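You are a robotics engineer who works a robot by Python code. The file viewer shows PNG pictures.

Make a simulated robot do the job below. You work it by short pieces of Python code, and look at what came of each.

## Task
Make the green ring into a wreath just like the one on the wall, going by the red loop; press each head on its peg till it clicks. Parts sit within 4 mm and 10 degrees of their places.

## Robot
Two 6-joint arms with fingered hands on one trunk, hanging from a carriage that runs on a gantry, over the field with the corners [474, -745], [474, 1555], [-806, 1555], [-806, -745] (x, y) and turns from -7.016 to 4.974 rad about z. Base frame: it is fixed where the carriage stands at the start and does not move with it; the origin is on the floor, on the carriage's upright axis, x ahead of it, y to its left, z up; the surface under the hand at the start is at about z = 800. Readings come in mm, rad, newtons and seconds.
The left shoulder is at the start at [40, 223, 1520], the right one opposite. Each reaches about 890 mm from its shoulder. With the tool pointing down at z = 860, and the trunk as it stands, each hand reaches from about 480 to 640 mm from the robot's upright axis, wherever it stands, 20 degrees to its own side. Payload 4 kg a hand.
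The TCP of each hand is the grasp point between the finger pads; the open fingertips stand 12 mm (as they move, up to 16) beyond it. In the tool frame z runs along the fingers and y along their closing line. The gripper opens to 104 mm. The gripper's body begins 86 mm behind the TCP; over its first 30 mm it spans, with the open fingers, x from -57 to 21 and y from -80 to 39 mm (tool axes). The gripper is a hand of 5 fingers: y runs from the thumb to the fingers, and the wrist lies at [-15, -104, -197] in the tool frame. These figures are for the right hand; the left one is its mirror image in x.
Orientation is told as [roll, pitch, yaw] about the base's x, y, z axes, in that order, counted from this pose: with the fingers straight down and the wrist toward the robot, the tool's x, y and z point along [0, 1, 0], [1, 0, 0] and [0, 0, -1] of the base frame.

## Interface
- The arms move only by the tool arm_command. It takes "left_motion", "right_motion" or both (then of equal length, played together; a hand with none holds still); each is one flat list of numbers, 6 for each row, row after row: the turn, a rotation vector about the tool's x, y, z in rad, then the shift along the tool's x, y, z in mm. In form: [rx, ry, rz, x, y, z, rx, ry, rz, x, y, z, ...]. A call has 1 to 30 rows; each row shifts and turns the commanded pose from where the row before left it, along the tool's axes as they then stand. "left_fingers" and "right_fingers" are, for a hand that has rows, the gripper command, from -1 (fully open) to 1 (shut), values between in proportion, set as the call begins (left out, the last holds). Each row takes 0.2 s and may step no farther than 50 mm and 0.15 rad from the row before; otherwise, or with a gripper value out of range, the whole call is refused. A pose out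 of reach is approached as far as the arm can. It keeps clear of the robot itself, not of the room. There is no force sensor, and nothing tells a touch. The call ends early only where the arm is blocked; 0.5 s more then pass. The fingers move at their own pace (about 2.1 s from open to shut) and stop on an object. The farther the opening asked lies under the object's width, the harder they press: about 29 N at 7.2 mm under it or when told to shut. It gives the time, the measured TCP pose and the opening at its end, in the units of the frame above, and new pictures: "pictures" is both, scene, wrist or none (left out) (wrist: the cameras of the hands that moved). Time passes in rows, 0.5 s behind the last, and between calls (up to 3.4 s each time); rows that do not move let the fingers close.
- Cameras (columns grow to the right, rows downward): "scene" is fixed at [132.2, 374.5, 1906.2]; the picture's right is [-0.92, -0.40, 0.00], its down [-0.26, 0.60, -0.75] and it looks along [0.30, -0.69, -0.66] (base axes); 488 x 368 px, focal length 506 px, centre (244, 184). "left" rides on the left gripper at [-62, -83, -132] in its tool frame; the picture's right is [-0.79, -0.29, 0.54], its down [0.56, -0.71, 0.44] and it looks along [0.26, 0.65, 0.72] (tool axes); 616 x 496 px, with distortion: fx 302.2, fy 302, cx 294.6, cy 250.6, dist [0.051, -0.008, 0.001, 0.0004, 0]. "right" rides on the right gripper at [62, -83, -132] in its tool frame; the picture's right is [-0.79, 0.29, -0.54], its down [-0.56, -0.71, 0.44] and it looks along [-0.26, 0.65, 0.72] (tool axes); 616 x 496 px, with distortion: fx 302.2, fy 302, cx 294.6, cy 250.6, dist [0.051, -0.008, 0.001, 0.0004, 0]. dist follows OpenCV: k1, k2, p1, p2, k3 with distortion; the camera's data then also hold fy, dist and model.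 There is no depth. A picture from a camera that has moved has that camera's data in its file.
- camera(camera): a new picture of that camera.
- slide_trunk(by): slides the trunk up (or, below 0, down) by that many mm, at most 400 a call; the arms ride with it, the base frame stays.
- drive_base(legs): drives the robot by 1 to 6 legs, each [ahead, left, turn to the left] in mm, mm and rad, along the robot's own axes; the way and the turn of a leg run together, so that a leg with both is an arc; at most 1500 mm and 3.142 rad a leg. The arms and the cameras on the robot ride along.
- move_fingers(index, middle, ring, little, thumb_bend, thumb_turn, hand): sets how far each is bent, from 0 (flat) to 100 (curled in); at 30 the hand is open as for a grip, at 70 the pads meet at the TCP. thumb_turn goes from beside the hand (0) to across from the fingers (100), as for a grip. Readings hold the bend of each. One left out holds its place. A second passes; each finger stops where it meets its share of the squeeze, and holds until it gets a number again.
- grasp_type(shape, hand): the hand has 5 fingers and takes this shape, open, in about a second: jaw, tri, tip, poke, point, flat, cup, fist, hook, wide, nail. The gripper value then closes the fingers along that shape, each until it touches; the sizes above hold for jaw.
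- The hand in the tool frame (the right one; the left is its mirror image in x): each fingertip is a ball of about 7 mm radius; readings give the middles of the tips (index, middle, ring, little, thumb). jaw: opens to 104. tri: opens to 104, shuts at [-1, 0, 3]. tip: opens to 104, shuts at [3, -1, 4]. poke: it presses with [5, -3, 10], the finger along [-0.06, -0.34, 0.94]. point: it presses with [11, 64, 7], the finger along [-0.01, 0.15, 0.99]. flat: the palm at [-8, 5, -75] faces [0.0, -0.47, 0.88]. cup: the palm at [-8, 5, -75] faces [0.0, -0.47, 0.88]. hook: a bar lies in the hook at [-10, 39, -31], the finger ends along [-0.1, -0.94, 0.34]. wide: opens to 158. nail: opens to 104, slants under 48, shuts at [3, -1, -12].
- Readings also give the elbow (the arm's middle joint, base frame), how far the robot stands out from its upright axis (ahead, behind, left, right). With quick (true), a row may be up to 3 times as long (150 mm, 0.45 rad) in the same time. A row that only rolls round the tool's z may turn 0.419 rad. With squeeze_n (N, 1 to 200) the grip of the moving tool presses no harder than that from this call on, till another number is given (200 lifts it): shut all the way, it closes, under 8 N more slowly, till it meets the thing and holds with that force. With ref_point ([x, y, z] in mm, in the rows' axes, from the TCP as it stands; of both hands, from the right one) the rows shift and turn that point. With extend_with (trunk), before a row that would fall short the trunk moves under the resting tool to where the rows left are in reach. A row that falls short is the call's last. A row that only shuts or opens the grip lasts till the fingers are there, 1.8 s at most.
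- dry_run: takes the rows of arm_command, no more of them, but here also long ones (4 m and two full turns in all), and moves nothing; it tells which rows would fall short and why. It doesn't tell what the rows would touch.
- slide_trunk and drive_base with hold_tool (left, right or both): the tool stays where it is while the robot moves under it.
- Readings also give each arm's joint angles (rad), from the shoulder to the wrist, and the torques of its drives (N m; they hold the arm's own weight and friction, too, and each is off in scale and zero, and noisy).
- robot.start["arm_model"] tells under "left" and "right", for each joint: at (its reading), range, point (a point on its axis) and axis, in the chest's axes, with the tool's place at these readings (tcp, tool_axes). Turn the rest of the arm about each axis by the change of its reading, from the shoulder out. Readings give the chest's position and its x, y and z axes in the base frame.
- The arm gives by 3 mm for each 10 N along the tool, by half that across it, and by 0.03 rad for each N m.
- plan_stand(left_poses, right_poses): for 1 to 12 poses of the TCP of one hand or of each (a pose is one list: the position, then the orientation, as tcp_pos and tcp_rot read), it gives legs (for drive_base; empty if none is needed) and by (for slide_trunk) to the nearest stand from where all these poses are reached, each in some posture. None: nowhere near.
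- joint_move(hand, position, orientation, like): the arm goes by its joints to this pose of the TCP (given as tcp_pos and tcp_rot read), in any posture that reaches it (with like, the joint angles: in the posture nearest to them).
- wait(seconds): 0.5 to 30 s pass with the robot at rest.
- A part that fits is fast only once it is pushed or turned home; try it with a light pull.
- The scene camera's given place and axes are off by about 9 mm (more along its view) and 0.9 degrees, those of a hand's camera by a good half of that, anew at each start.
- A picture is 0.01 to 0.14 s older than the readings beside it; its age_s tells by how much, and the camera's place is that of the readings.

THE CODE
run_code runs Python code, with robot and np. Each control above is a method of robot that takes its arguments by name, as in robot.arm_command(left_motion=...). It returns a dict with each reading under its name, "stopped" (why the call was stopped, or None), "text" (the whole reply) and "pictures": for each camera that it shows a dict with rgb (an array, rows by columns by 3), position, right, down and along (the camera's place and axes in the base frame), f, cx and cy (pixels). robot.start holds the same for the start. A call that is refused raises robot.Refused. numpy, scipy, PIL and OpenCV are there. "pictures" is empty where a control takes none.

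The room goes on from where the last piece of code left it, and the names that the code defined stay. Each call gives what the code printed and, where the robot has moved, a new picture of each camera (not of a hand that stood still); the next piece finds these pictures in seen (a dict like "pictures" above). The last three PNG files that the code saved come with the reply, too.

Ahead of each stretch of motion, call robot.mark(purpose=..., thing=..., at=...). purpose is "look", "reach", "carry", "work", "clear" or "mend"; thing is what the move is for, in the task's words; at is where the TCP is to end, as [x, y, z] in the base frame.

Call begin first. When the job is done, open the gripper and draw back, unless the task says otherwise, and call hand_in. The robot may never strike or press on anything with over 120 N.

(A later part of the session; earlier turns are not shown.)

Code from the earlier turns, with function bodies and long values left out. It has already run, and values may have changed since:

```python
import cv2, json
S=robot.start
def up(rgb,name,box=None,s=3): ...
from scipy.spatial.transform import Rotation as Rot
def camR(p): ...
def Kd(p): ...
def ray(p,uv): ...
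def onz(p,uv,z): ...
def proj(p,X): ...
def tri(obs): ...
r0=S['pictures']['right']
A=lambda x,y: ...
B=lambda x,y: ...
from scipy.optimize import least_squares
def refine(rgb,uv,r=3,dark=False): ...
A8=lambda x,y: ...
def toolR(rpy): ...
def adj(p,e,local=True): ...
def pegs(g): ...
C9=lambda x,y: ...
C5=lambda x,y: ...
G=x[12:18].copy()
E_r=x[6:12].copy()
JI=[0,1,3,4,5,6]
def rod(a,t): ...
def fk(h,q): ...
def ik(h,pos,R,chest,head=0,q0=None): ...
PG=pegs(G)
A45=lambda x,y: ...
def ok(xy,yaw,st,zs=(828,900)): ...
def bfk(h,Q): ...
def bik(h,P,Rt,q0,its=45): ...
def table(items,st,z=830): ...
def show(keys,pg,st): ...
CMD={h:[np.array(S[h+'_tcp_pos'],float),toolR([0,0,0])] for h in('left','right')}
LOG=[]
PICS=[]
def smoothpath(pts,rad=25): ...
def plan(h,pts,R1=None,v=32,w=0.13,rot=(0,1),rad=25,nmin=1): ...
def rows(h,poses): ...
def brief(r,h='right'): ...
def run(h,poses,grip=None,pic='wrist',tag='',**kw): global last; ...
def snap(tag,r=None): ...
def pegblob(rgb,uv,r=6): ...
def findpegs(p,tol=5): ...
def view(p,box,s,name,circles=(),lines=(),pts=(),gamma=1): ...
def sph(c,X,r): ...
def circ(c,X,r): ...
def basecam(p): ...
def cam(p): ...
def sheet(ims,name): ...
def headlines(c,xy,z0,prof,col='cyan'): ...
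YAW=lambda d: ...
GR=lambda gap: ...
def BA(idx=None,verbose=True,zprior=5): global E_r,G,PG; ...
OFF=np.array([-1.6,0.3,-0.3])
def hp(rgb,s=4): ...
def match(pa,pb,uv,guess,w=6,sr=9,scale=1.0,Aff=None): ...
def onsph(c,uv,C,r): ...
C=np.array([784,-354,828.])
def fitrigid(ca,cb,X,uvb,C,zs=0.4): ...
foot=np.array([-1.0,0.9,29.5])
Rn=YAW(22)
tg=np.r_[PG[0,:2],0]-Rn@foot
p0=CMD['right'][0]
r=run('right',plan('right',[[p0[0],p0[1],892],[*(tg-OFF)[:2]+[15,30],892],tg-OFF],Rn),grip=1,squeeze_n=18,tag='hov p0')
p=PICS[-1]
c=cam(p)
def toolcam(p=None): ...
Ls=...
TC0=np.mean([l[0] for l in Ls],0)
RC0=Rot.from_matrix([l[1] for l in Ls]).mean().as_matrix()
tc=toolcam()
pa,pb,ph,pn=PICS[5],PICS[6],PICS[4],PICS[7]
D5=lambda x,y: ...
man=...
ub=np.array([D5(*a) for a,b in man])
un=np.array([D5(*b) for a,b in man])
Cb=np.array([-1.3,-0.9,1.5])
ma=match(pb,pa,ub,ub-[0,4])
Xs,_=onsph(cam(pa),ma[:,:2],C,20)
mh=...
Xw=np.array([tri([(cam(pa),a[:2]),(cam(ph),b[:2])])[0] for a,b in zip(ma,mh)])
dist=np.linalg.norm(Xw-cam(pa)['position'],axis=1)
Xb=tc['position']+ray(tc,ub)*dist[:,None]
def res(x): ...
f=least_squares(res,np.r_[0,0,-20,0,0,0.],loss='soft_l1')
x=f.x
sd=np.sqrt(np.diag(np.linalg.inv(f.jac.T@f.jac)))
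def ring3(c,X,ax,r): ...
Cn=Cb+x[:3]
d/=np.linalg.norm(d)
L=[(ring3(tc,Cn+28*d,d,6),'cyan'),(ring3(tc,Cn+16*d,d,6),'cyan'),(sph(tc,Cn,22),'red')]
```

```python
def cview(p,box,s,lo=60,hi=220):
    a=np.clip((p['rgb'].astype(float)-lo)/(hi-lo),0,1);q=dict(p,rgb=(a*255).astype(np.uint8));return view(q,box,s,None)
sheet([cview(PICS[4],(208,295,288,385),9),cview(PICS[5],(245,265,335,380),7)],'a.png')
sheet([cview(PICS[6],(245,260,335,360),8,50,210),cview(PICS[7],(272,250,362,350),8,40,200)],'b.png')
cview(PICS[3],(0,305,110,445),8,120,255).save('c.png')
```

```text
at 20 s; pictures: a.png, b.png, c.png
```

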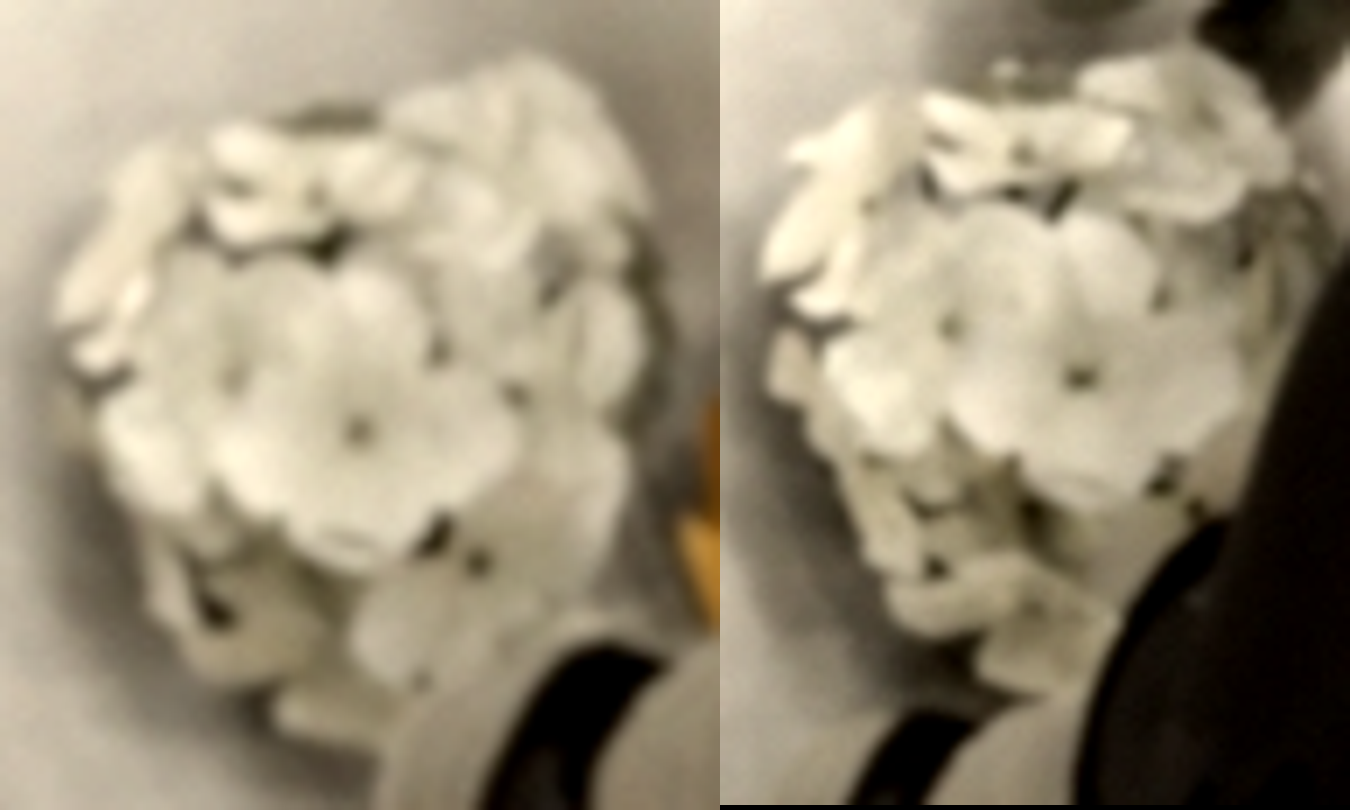

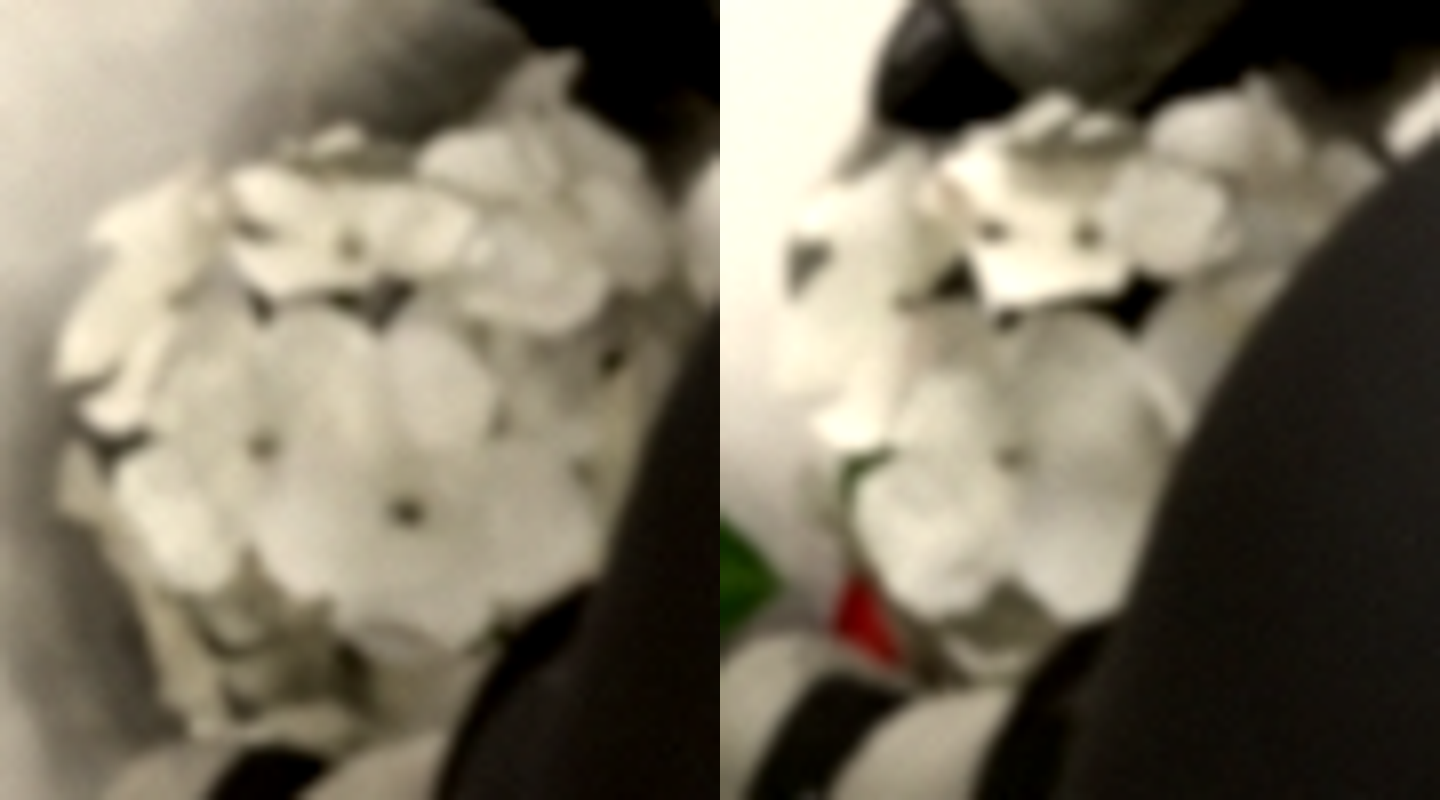

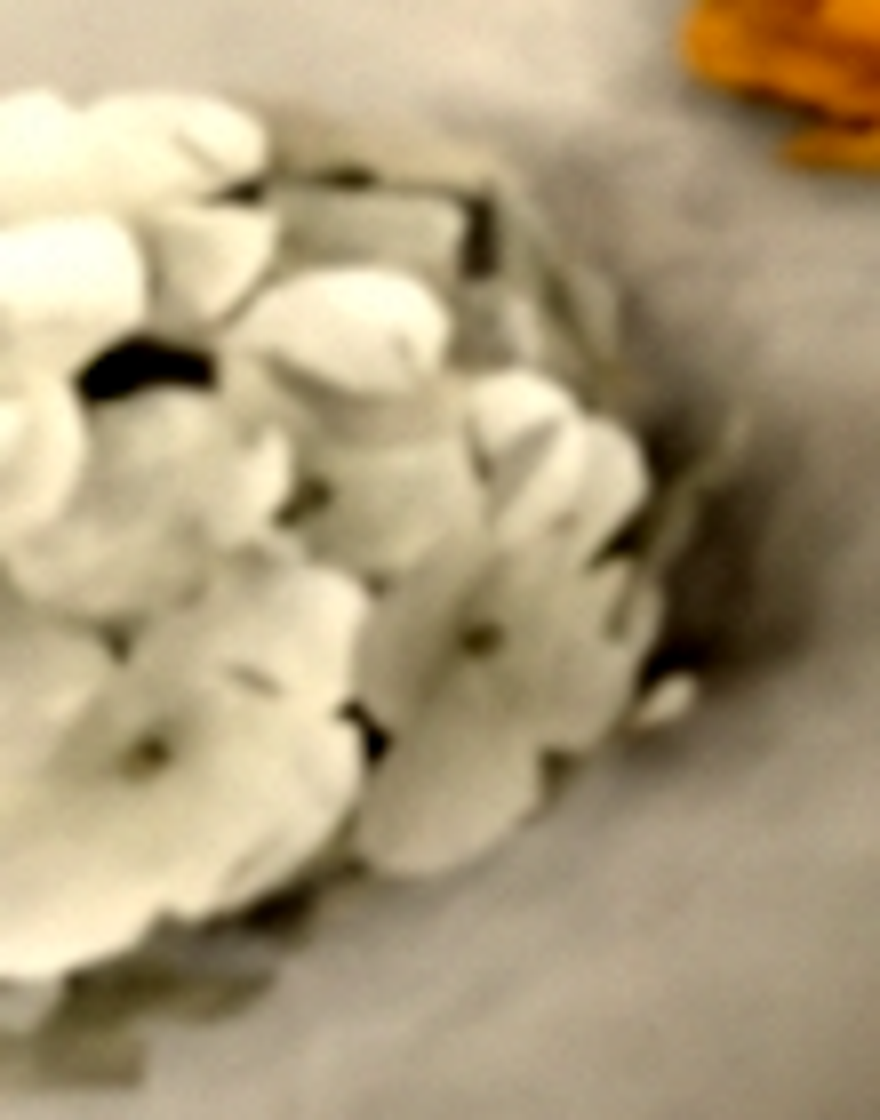

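```python
def fuse(p):
    if 'pos0' in p:return
    r=p['r'];p['pos0']=np.array(p['position']);R=toolR(r['right_tcp_rot'])
    p['position']=0.5*(p['pos0']+np.array(r['right_tcp_pos'])+R@TC0)
    Rm=Rot.from_matrix([camR(p),R@RC0]).mean().as_matrix();p['right'],p['down'],p['along']=Rm.T
    p['R']=Rm@RC0.T;p['T']=p['position']-p['R']@TC0
for p in PICS:fuse(p)
BA();tc=toolcam()
def feats(p,c,C,r,n=60,md=4,dark=70):
    g=hp(p['rgb']);m=np.zeros(g.shape,np.uint8);cv2.fillPoly(m,[np.round(sph(c,C,r)).astype(np.int32)],1)
    m[cv2.dilate((p['rgb'].max(2)<dark).astype(np.uint8),np.ones((9,9)))>0]=0
    return cv2.goodFeaturesToTrack(g,n,0.01,md,mask=m,blockSize=5).reshape(-1,2)
pa,pb,ph,pn=PICS[5],PICS[6],PICS[4],PICS[7]
uv=feats(pa,cam(pa),C,21,80);X,_=onsph(cam(pa),uv,C,20)
mh=match(pa,ph,uv,proj(cam(ph),X),scale=0.76,w=4,sr=6);mb=match(pa,pb,uv,uv+[0,4],w=4,sr=5)
gn=np.array([308.6,306.6])+1.09*(mb[:,:2]-[277.5,315.1])
mn=match(pb,pn,mb[:,:2],gn,scale=1.09,w=5,sr=7)
k=(mh[:,2]>0.75)&(mb[:,2]>0.8);Xw=np.array([tri([(cam(pa),a),(cam(ph),b[:2])])[0] for a,b in zip(uv,mh)])
dist=np.linalg.norm(Xw-cam(pa)['position'],axis=1);Xw=cam(pa)['position']+ray(cam(pa),uv)*dist[:,None]
k&=np.linalg.norm(Xw-C,axis=1)<27;kn=k&(mn[:,2]>0.72);print(k.sum(),kn.sum())
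Xo=(Xw-C)@pa['R']     # head frame, tool-like axes
def pnp(Xo,u,x0,prior=None):
    def res(x):
        o=(proj(tc,Xo@Rot.from_rotvec(x[3:]).as_matrix().T+x[:3])-u).ravel()/0.5
        return o if prior is None else np.r_[o,(x[:3]-prior[0])/prior[1]]
    f=least_squares(res,x0,loss='cauchy');sd=np.sqrt(np.diag(np.linalg.inv(f.jac.T@f.jac)));x=f.x
    ft=x[:3]+Rot.from_rotvec(x[3:]).apply([0,0,28]);print('cost %.1f'%f.cost,'centre',x[:3],'rot',np.degrees(x[3:]),'sd',sd[:3],np.degrees(sd[3:]),'foot',ft);return x,f
pnp(Xo[k],uv[k],np.zeros(6));pnp(Xo[k],mb[k,:2],np.zeros(6));xn,f=pnp(Xo[kn],mn[kn,:2],np.r_[0,0,-20,0,0,0.])
print(np.c_[Xo[kn],mn[kn],f.fun.reshape(-1,2)*0.5])
Cn=xn[:3];d=Rot.from_rotvec(xn[3:]).apply([0,0,1])
L=[(ring3(tc,Cn+28*d,d,6),'cyan'),(ring3(tc,Cn+16*d,d,6),'cyan'),(sph(tc,Cn,22),'red')]
sheet([view(pb,(245,250,345,365),7,None,pts=[(q,'red') for q in mb[kn,:2]]),view(pn,(265,240,365,355),7,None,lines=L,pts=[(q,'red') for q in mn[kn,:2]])],'a.png')
```

```text
cost 10.9 n 121 mount dt(tool) [ 0.4  0.4 -0.7] sd [0.9 0.9 1.9] rot deg [-0.21, 0.05, -0.73] ring [ 494.6 -684.7  821.   142.8   97.8] -0.00 sd [1.3 0.8 1.5]
36 13
cost 0.0 centre [ 1.8 -0.6  1.7] rot [ 0. -0.  0.] sd [0.2 0.2 0.4] [0.4 0.4 0.3] foot [ 1.8 -0.6 29.7]
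cost 19.5 centre [ 0.7 -2.5  1. ] rot [-3.  -1.6  1.7] sd [0.3 0.4 0.8] [0.5 0.5 0.6] foot [-0.1 -1.  29. ]
cost 11.2 centre [ -4.9   0.2 -18.8] rot [-7.6 -6.1  0.3] sd [0.7 1.2 2.3] [1.6 1.9 1.2] foot [-7.9  3.9  8.8]
[[ 20.4  -9.1  -2.6 284.5 302.2   0.8   0.2  -0.1]
 [ 11.4  -2.4 -19.3 322.4 290.3   0.9  -0.1  -0.4]
 [ 10.8   0.3 -19.7 326.3 285.5   0.9  -0.6  -0.1]
 [ 16.5  -9.8  -2.9 291.6 308.    0.9  -0.3  -0.6]
 [ 11.   -7.5  -7.8 307.7 306.4   0.9  -0.5   0.1]
 [  9.9 -10.3  12.5 292.2 321.8   0.9  -3.   -0.2]
 [ 20.1  -2.3  -6.4 297.2 286.1   0.9  -3.3   2. ]
 [  9.4 -15.9  -9.8 306.  322.8   0.9  -0.2   0.4]
 [ 19.4  -7.5  -5.  289.7 298.7   0.9   0.1   0.3]
 [ 10.7 -16.8  -8.5 300.9 324.2   0.9   0.6   0.1]
 [ 14.3   7.3 -10.3 313.2 274.9   0.8   1.4   0.8]
 [ 17.9  -7.2  -6.5 293.7 299.    0.9   0.3   0.1]
 [ 11.1   3.8 -20.  327.7 280.2   0.9   0.2  -1.7]]
at 20 s; pictures: a.png
```

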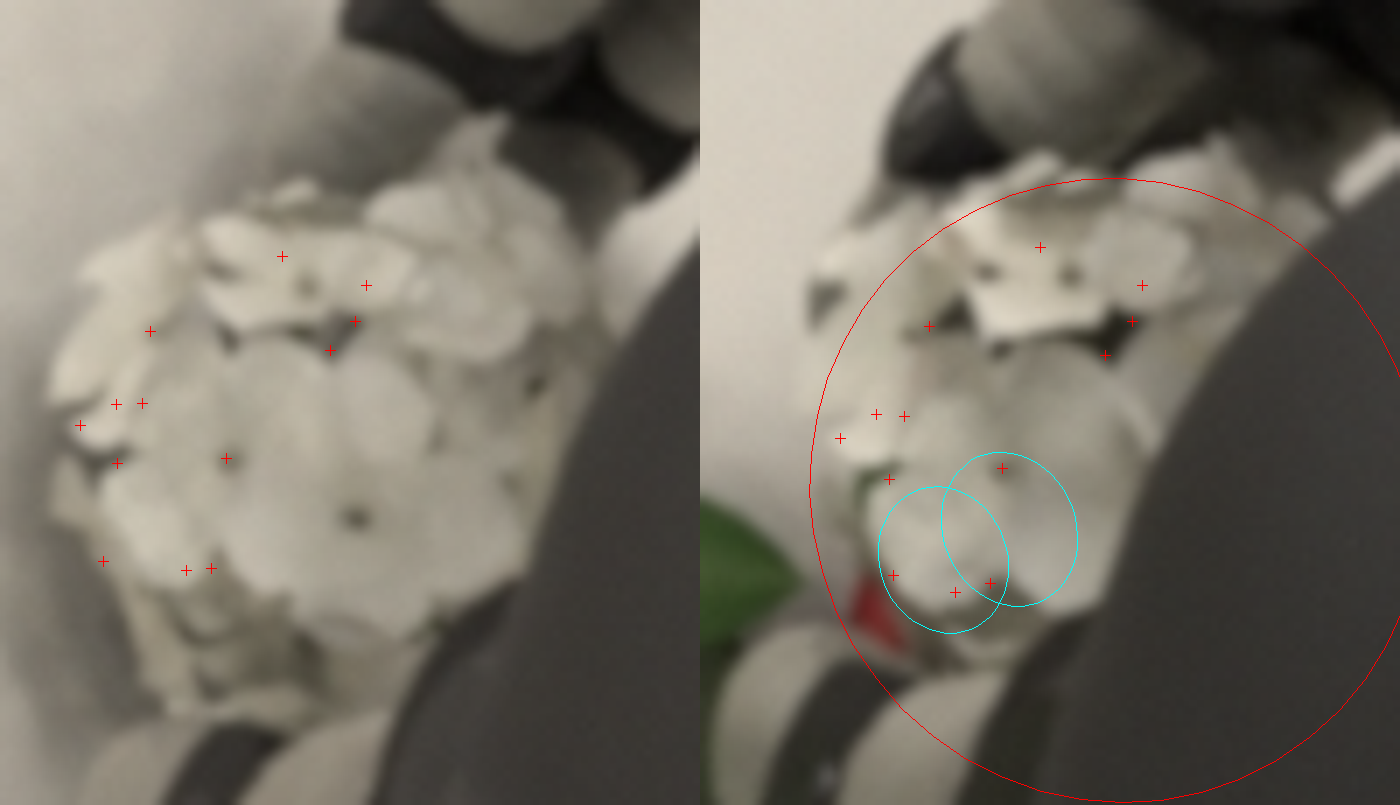

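```python
def align(Rbase,d):
    # tool orientation near Rbase in which the tool-frame vector d points straight down
    v=Rbase@d;ax=np.cross(v,[0,0,-1.]);s=np.linalg.norm(ax)
    return Rot.from_rotvec(ax/max(s,1e-9)*np.arctan2(s,-v[2])).as_matrix()@Rbase
foot=np.array([-6.5,3.0,8.0]);d=Rot.from_rotvec(np.radians([-7,-5,0])).apply([0,0,1]);Rn=align(YAW(22),d)
OFF=np.array([-0.9,-0.4,-1.2]);tg=np.r_[PG[0,:2],834]-Rn@foot;print(tg)
r=run('right',plan('right',[tg-OFF],Rn,v=14),tag='over p0');p=PICS[-1];fuse(p);print(findpegs(p,8),r['right_fingertips'])
sheet([view(pn,(255,250,355,360),7,None,gamma=0.7),view(p,(255,250,355,360),7,None,gamma=0.7,pts=[(q,'red') for q in proj(cam(p),PG)])],'a.png')
sheet([view(pn,(196,20,246,80),12,None),view(pn,(295,397,325,427),20,None)],'b.png')
```

```text
[ 629.9 -648.3  842.8]
t 21.6 stop None tcp [ 629.4 -647.7  845.4] meas-cmd [-1.4  0.2  1.4] drot(deg) [ 0.   0.  -0.1] gap 29.0
{12: [-1.5, -1.1], 13: [-0.2, -1.1], 14: [-0.3, 0.0], 20: [-0.6, -0.2]} [[7.7, 17.5, 2.9], [-9.1, 17.5, 2.4], [-27.1, -3.9, -66.3], [-43.6, -7.4, -70.5], [0.3, -18.1, 0.8]]
at 22 s; pictures: scene, right, a.png, b.png
```

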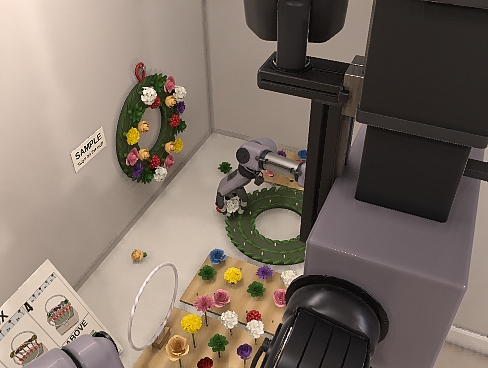

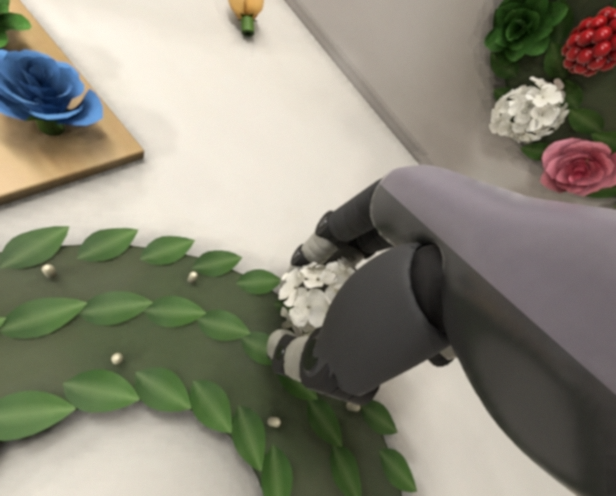

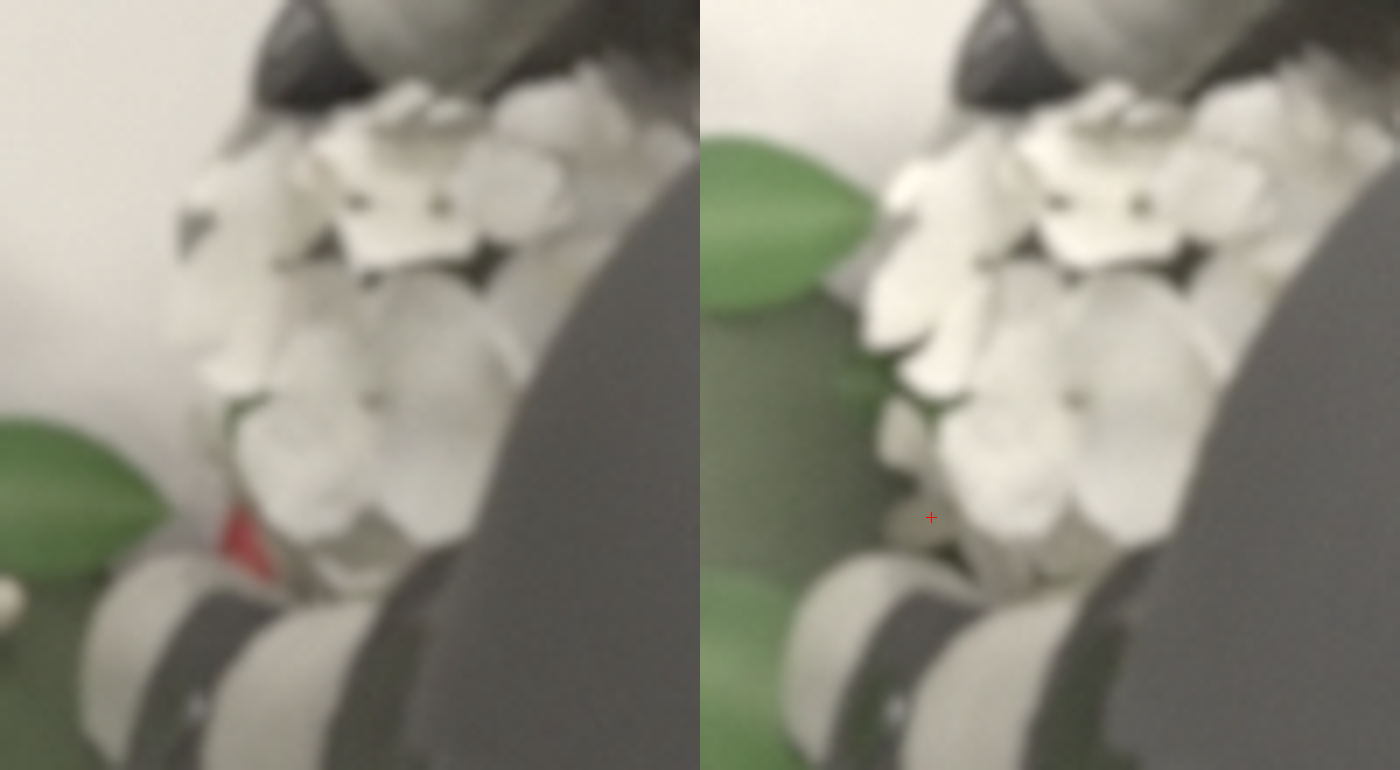

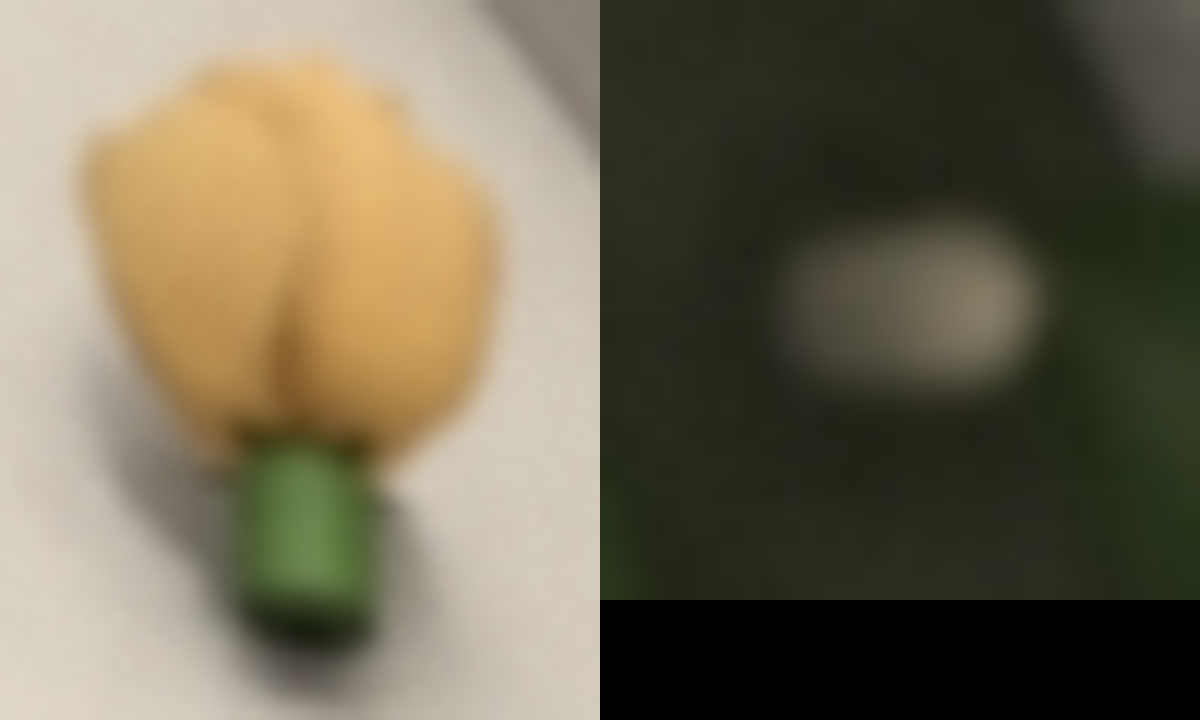

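```python
BA();tc=toolcam()
print(proj(tc,foot));r_=ray(tc,(295.5,313))[0]
for z in (5,8,11):print(tc['position']+r_*(z-tc['position'][2])/r_[2])
L=[(ring3(tc,f_+s*d,d,6),col) for f_,col in((foot,'cyan'),(np.array([-4.8,3.8,8.]),'yellow')) for s in(0,-14)]
view(pn,(265,280,325,340),14,'a.png',lines=L,gamma=0.7)
c=cam(PICS[-1]);print('peg in tool frame',RC0@camR(c).T@(PG[0]-c['position'])+tc['position'], (camR(tc)@camR(c).T@(PG[0]-c['position']))+tc['position'])
```

```text
cost 12.9 n 135 mount dt(tool) [ 0.3  0.4 -0.6] sd [0.8 0.9 1.7] rot deg [-0.19, 0.07, -0.77] ring [ 494.8 -684.8  821.3  142.7   97.7] 0.03 sd [1.1 0.8 1.5]
[[297.6 319. ]]
[-2.6  3.7  5. ]
[-4.   5.6  8. ]
[-5.4  7.4 11. ]
peg in tool frame [-6.8  5.7 22.3] [-7.8  5.3 22.1]
at 22 s; pictures: a.png
```

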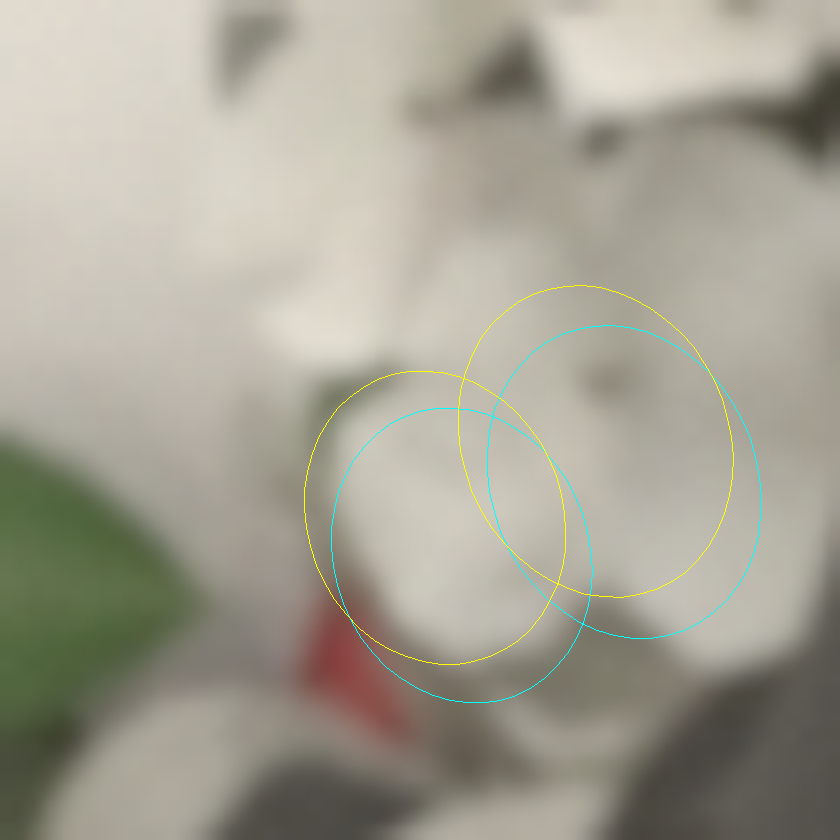

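```python
foot=np.array([-3.5,4.5,7.0])
def intool(p,X):
    c=cam(p);return camR(tc)@camR(c).T@(np.array(X)-c['position'])+tc['position']
p=PICS[-1];Rn=CMD['right'][1]
dl=Rn@(intool(p,PG[0])-foot);print(dl)
p0=CMD['right'][0].copy();dz=dl[2]+0.0   # foot to the height of the peg's middle
poses=[(p0+[dl[0]*a,dl[1]*a,b],Rn) for a,b in[(0.6,-2),(1,-5),(1,-9),(1,-12.5),(1,dz)]]
r=run('right',poses,tag='on p0');p=PICS[-1];fuse(p);print(findpegs(p,8),r['right_fingertips'],r['right_joint torques'])
sheet([view(PICS[-2],(255,250,355,360),7,None,gamma=0.7),view(p,(255,250,355,360),7,None,gamma=0.7,pts=[(q,'red') for q in proj(cam(p),PG)])],'a.png')
```

```text
[  0.2  -3.1 -15.4]
t 22.9 stop None tcp [ 629.4 -652.   829.2] meas-cmd [-1.5 -0.9  0.5] drot(deg) [ 0.   0.  -0.1] gap 27.1
{12: [4.9, -2.0], 13: [3.5, -1.1], 14: [2.5, -1.1], 20: [4.8, -1.7]} [[7.7, 17.5, 2.9], [-10.0, 15.3, 3.2], [-27.1, -3.9, -66.3], [-43.6, -7.4, -70.5], [-0.1, -17.1, 1.0]] [8.55, 8.23, 0.78, 7.03, -0.32, 0.51, -0.07]
at 23 s; pictures: scene, right, a.png
```

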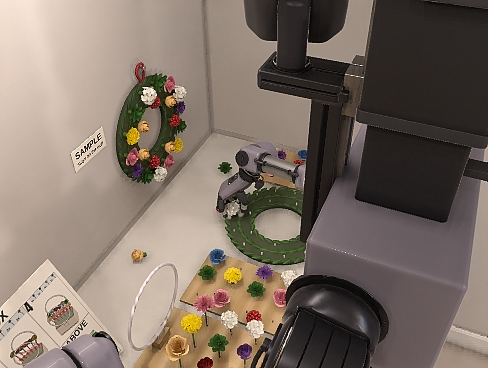

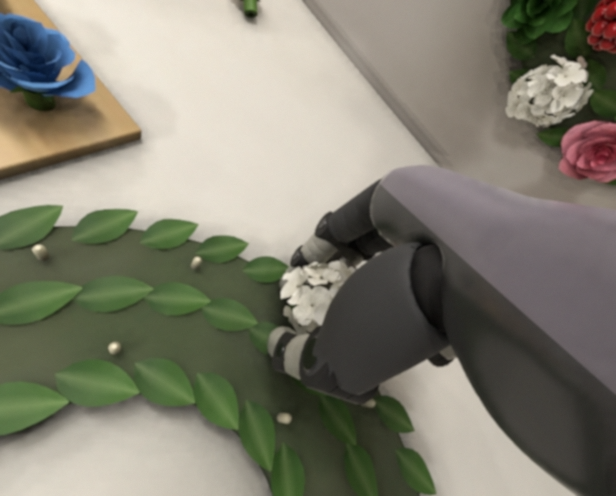

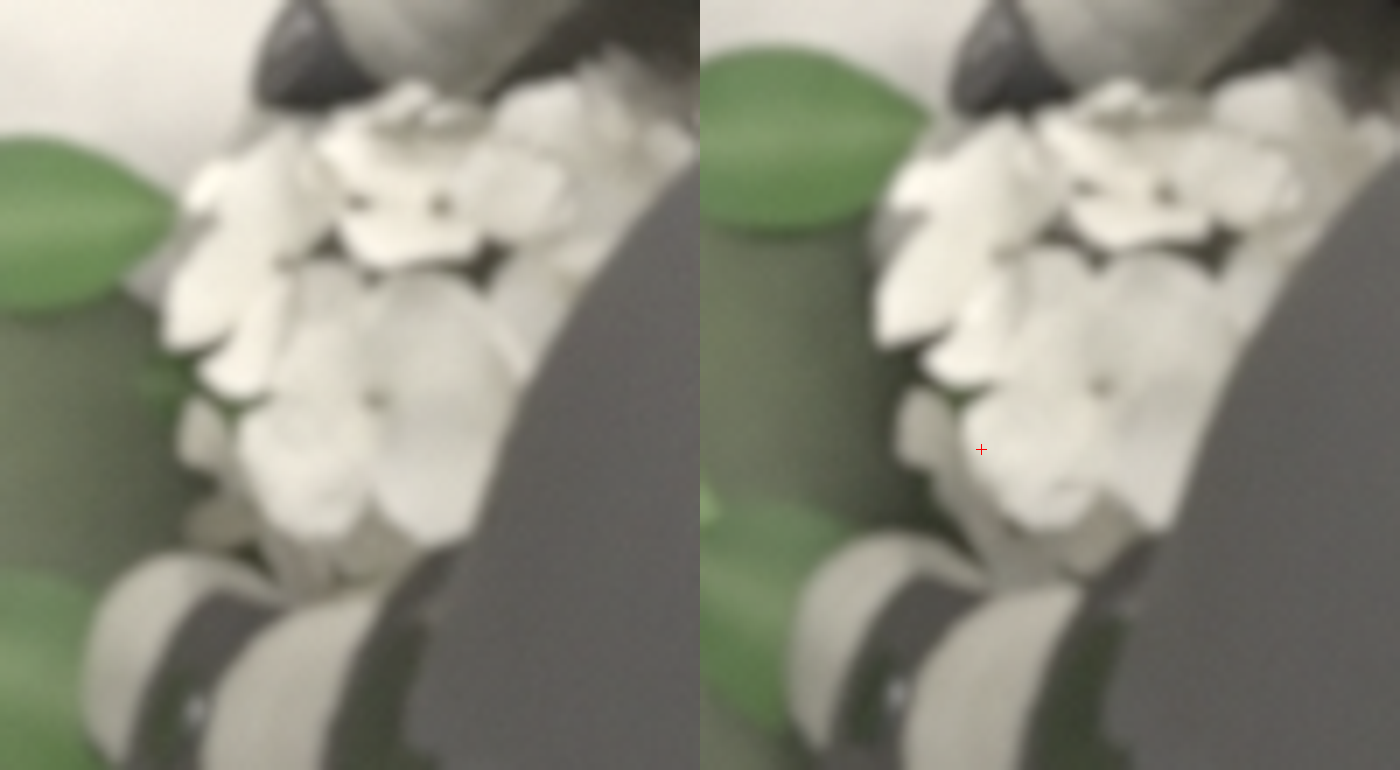

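```python
def ringfit(p,use=None):
    # ring shift (x, y, z, turn) as seen from this picture alone
    c=adj(p,E_r);pg=p['pegs'] if use is None else {k:p['pegs'][k] for k in use};U=np.array(list(pg.values()))
    def res(x):
        g=G+[x[0],x[1],x[2],0,0,x[3]];return np.r_[(proj(c,pegs(g)[list(pg)])-U).ravel()/0.35,x[:2]/5,x[2]/0.8,x[3]/0.03]
    f=least_squares(res,np.zeros(4));return f.x,f.cost
x,co=ringfit(p);print('ring shift',x[:3],np.degrees(x[3]),co,'peg0',pegs(G+[x[0],x[1],x[2],0,0,x[3]])[0]-PG[0])
q=PICS[-2]
# static check: board corner, blue head
cr=tri([(cam(PICS[2]),B(326,375)),(cam(PICS[1]),B(285,552)),(cam(PICS[0]),B(641,543))]);print(cr)
ua=np.array([(143,155.),(90,105),(50,127),(248,28),(556,90),(575,160)])
Xa=np.r_[onz(cam(q),ua[:1],803),onz(cam(q),ua[1:2],828),onz(cam(q),ua[2:3],804),onz(cam(q),ua[3:4],806)]
g=proj(adj(p,E_r),Xa);m=match(q,p,ua[:4],g,scale=1.05,w=6,sr=6);print(np.c_[m[:,:2]-g,m[:,2]])
m2=match(pn,p,mn[kn,:2],mn[kn,:2]+[3,-2],w=5,sr=4);k2=m2[:,2]>0.75;pnp(Xo[kn][k2],mn[kn,:2][k2],xn);pnp(Xo[kn][k2],m2[k2,:2],xn)
for t,r_,c_ in LOG[-3:]:print(t,r_['right_joint torques'])
```

```text
ring shift [ 1.2 -0.2  0.5] -0.22728498692467172 2.669355879327969 peg0 [ 1.3 -0.7  0.5]
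(array([ 638.6, -504.5,  804.8]), [array([ 0.1, -0. ]), array([-0.1,  0.1]), array([-0. , -0.1])])
[[ 0.8 -0.6  1. ]
 [-0.3 -2.   1. ]
 [-2.2 -4.   0.7]
 [ 0.7 -1.   1. ]]
cost 8.5 centre [ -4.8   1.3 -18.2] rot [-9.  -4.8 -1.6] sd [0.6 1.2 1.8] [1.7 2.  1.6] foot [-7.1  5.7  9.3]
cost 7.7 centre [ -5.1   2.5 -18.9] rot [-6.9 -2.1 -3.3] sd [0.6 1.1 1.5] [1.7 2.  1.5] foot [-6.   5.9  8.9]
hov p0 [7.52, 9.31, 0.79, 6.85, -0.45, 0.39, 0.0]
over p0 [8.23, 8.62, 0.83, 6.93, -0.31, 0.33, -0.02]
on p0 [8.55, 8.23, 0.78, 7.03, -0.32, 0.51, -0.07]
at 23 s; pictures: none, as the robot has not moved
```

```python
OFF=np.array([-1.2,-0.3,0.0]);p0,Ra=CMD['right'];Rn=YAW(22)
robot.mark(purpose='mend',thing='white head, grip anew higher up',at=[float(PG[0,0]),float(PG[0,1]),853])
p1=np.r_[PG[0,:2]+[0.8,-0.4],853]-OFF;rv=Rot.from_matrix(Ra.T@Rn).as_rotvec()
poses=[(p0+(p1-p0)*[k2,k2,k],Ra@Rot.from_rotvec(rv*k2).as_matrix()) for k,k2 in[(0,0),(0.03,0),(0.1,0.05),(0.3,0.3),(0.6,0.6),(0.85,0.85),(1,1)]]
r=run('right',poses,grip=GR(58),tag='open p0');p=PICS[-1];fuse(p);print(findpegs(p,8),r['right_fingertips'])
x,co=ringfit(p);print('ring shift',x[:3],np.degrees(x[3]),co)
def headpose(p,x0,scale=1.0,sr=8):
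    g=proj(tc,Xo[k]@Rot.from_rotvec(x0[3:]).as_matrix().T+x0[:3]);m=match(pa,p,uv[k],g,scale=scale,w=5,sr=sr);kk=m[:,2]>0.75;print(kk.sum())
    return pnp(Xo[k][kk],m[kk,:2],x0)[0]
xh=headpose(p,np.r_[0,0,8,0,0,0.],0.96);print('peg in tool',intool(p,pegs(G+[x[0],x[1],x[2],0,0,x[3]])[0]))
view(p,(220,230,360,430),5,'a.png',pts=[(q,'red') for q in proj(cam(p),PG)])
```

```text
t 26.0 stop None tcp [ 632.9 -651.8  852.6] meas-cmd [-3.   1.3 -0.4] drot(deg) [-0.1 -0.  -0.1] gap 58.4
{12: [2.7, -2.1], 13: [1.3, -1.3], 14: [0.2, -1.2], 20: [1.8, -1.7]} [[8.3, 34.9, 4.5], [-10.1, 35.7, 4.1], [-26.2, -6.7, -56.3], [-41.6, -10.5, -62.3], [-0.3, -37.2, 2.8]]
ring shift [0.5 0.6 0. ] -0.26617357056723207 1.2585537339704713
34
cost 31.9 centre [-1.1 -0.3  8. ] rot [ 0.7 -1.3 -7.2] sd [0.4 0.5 0.9] [0.7 0.6 0.5] foot [-1.8 -0.6 36. ]
peg in tool [-0.9  1.1 31.3]
at 26 s; pictures: scene, right, a.png
```

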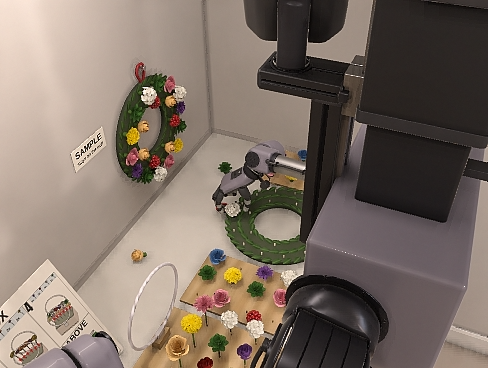

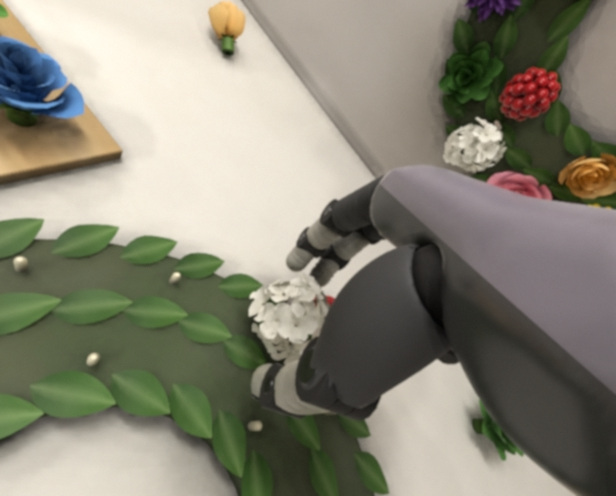

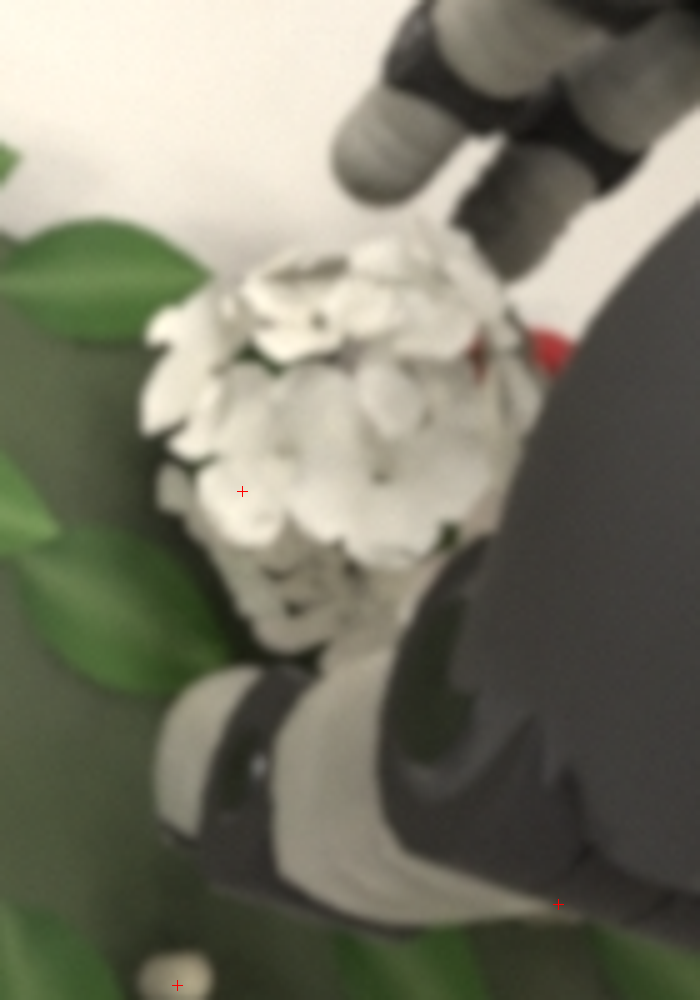

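```python
def state(p,x0):
    findpegs(p,8);x,co=ringfit(p);pk=intool(p,pegs(G+[x[0],x[1],x[2],0,0,x[3]])[0]);xh=headpose(p,x0)
    print('ring',x[:3],'%.2f'%np.degrees(x[3]),'peg in tool',pk,'head-peg',xh[:3]-pk,'tips',np.array(p['r']['right_fingertips'])[[0,1,4]].tolist(),'tau',p['r']['right_joint torques']);return xh
robot.mark(purpose='work',thing='white head, press on its peg',at=[float(PG[0,0]),float(PG[0,1]),849])
p0,Rn=CMD['right'];p0=p0+Rn@[-0.3,0.3,0]
r=run('right',[(p0,Rn)]*5,grip=1,squeeze_n=10,tag='regrip');p=PICS[-1];fuse(p);xh=state(p,xh)
r=run('right',[(p0+[0,0,-z],Rn) for z in(2,4,5)],tag='press');p=PICS[-1];fuse(p);xh=state(p,xh)
sheet([view(q,(230,230,350,400),4,None) for q in PICS[-3:]],'a.png')
```

```text
t 28.8 stop None tcp [ 634.6 -651.9  853.3] meas-cmd [-1.7  1.4  0.3] drot(deg) [-0.1 -0.1 -0.1] gap 42.6
28
cost 30.7 centre [-1.  -2.1  7.7] rot [ 1.  -1.6 -7. ] sd [0.5 0.6 1.2] [1.3 1.2 1. ] foot [-1.8 -2.5 35.7]
ring [1.8 0.5 0.3] -0.30 peg in tool [-1.5  0.5 31.9] head-peg [  0.6  -2.6 -24.1] tips [[8.2, 28.0, 3.5], [-10.6, 28.3, 4.7], [-0.1, -29.8, 3.2]] tau [7.1, 8.91, 0.84, 6.81, -0.34, 0.34, -0.01]
t 29.7 stop None tcp [ 636.4 -651.3  851.8] meas-cmd [0.1 2.  3.8] drot(deg) [-0.2 -0.2 -0.1] gap 42.6
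29
cost 27.5 centre [-0.5 -2.6  5.7] rot [ 0.8 -0.7 -7.1] sd [0.4 0.5 0.9] [0.7 0.8 0.6] foot [-0.9 -2.9 33.7]
ring [1.7 1.  0.3] -0.35 peg in tool [-0.6 -0.4 29.2] head-peg [  0.1  -2.2 -23.4] tips [[7.8, 27.0, 5.2], [-10.6, 28.3, 4.7], [-0.1, -29.8, 3.2]] tau [5.35, 8.04, 0.76, 5.2, -0.38, 0.1, -0.06]
at 30 s; pictures: scene, right, a.png
```

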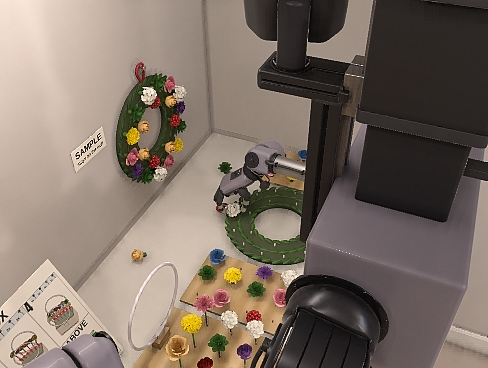

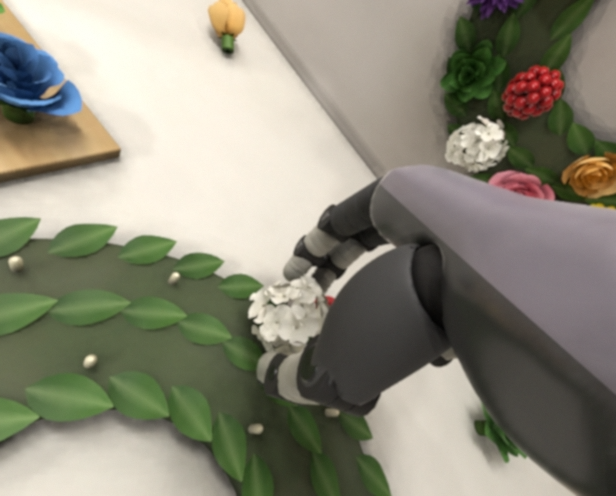

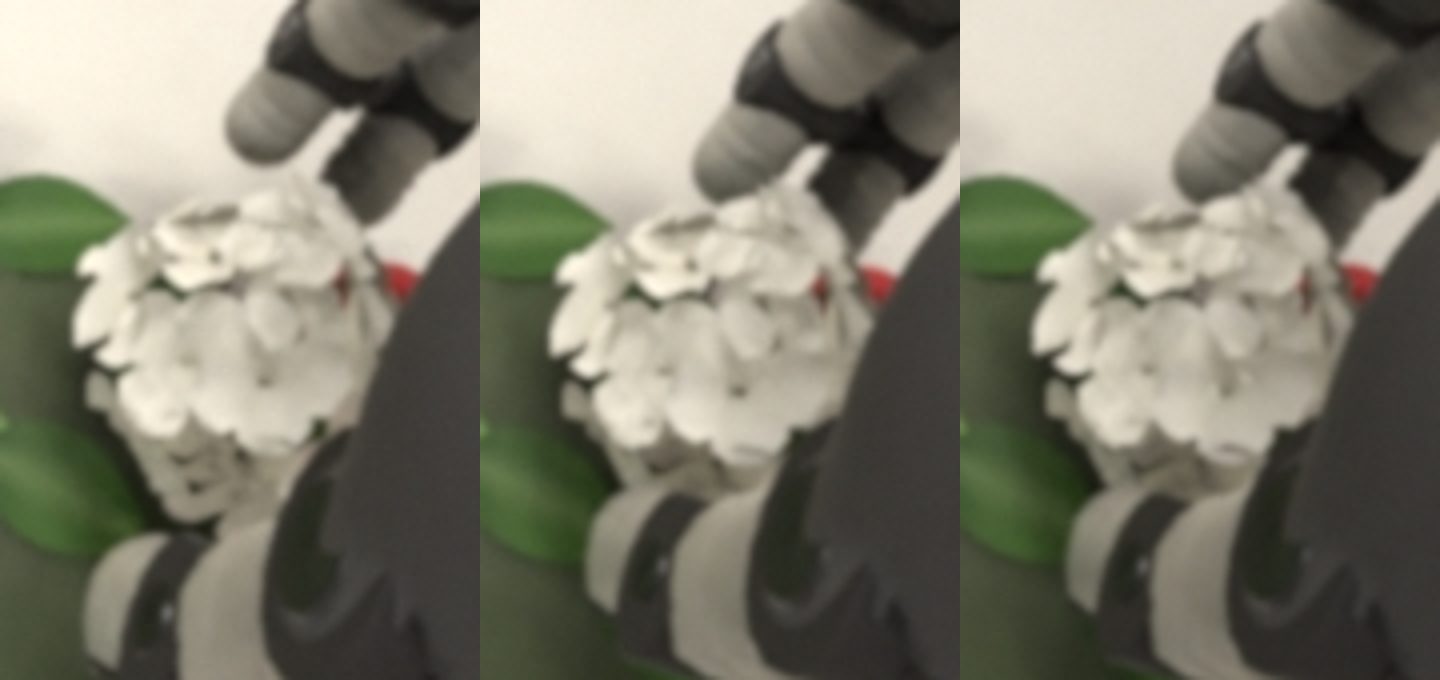

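```python
robot.mark(purpose='work',thing='white head, light pull',at=[float(PG[0,0]),float(PG[0,1]),856])
r=run('right',[(p0+[0,0,z],Rn) for z in(-1,3)],tag='pull');p=PICS[-1];fuse(p);xh=state(p,xh)
sheet([view(q,(150,230,350,450),3.5,None) for q in (PICS[-3],PICS[-1])],'a.png')
def force(r,rref):
    q=np.array(r['right_joint angles'])[JI];t,R,pts,axs=fk('right',q);J=np.cross(axs,t-pts)/1000
    dt=(np.array(r['right_joint torques'])-rref['right_joint torques'])[JI];w=1/np.array([.3,.3,.2,.05,.05,.03])
    return -np.linalg.lstsq(J*w[:,None],dt*w,rcond=None)[0]
for i in(-3,-2,-1):print(LOG[i][0],'force on the hand',force(LOG[i][1],LOG[-4][1]))
```

```text
t 30.3 stop None tcp [ 632.9 -651.2  854.5] meas-cmd [-3.4  2.1 -1.5] drot(deg) [-0.1 -0.  -0.1] gap 42.3
24
cost 18.0 centre [-0.8 -2.8  6.4] rot [ 0.4 -1.6 -6.9] sd [0.4 0.5 1. ] [0.7 0.7 0.7] foot [-1.5 -3.  34.4]
ring [-0.1  1.1  2.5] -0.12 peg in tool [-0.6 -0.2 30.2] head-peg [ -0.2  -2.6 -23.8] tips [[7.8, 27.0, 5.2], [-10.6, 28.3, 4.7], [-0.1, -29.8, 3.2]] tau [7.84, 10.09, 0.61, 7.3, -0.18, 0.7, -0.06]
regrip force on the hand [ 0.9 -0.1  0. ]
press force on the hand [0.5 0.2 4.7]
pull force on the hand [-0.3 -0.1 -1.1]
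at 30 s; pictures: scene, right, a.png
```

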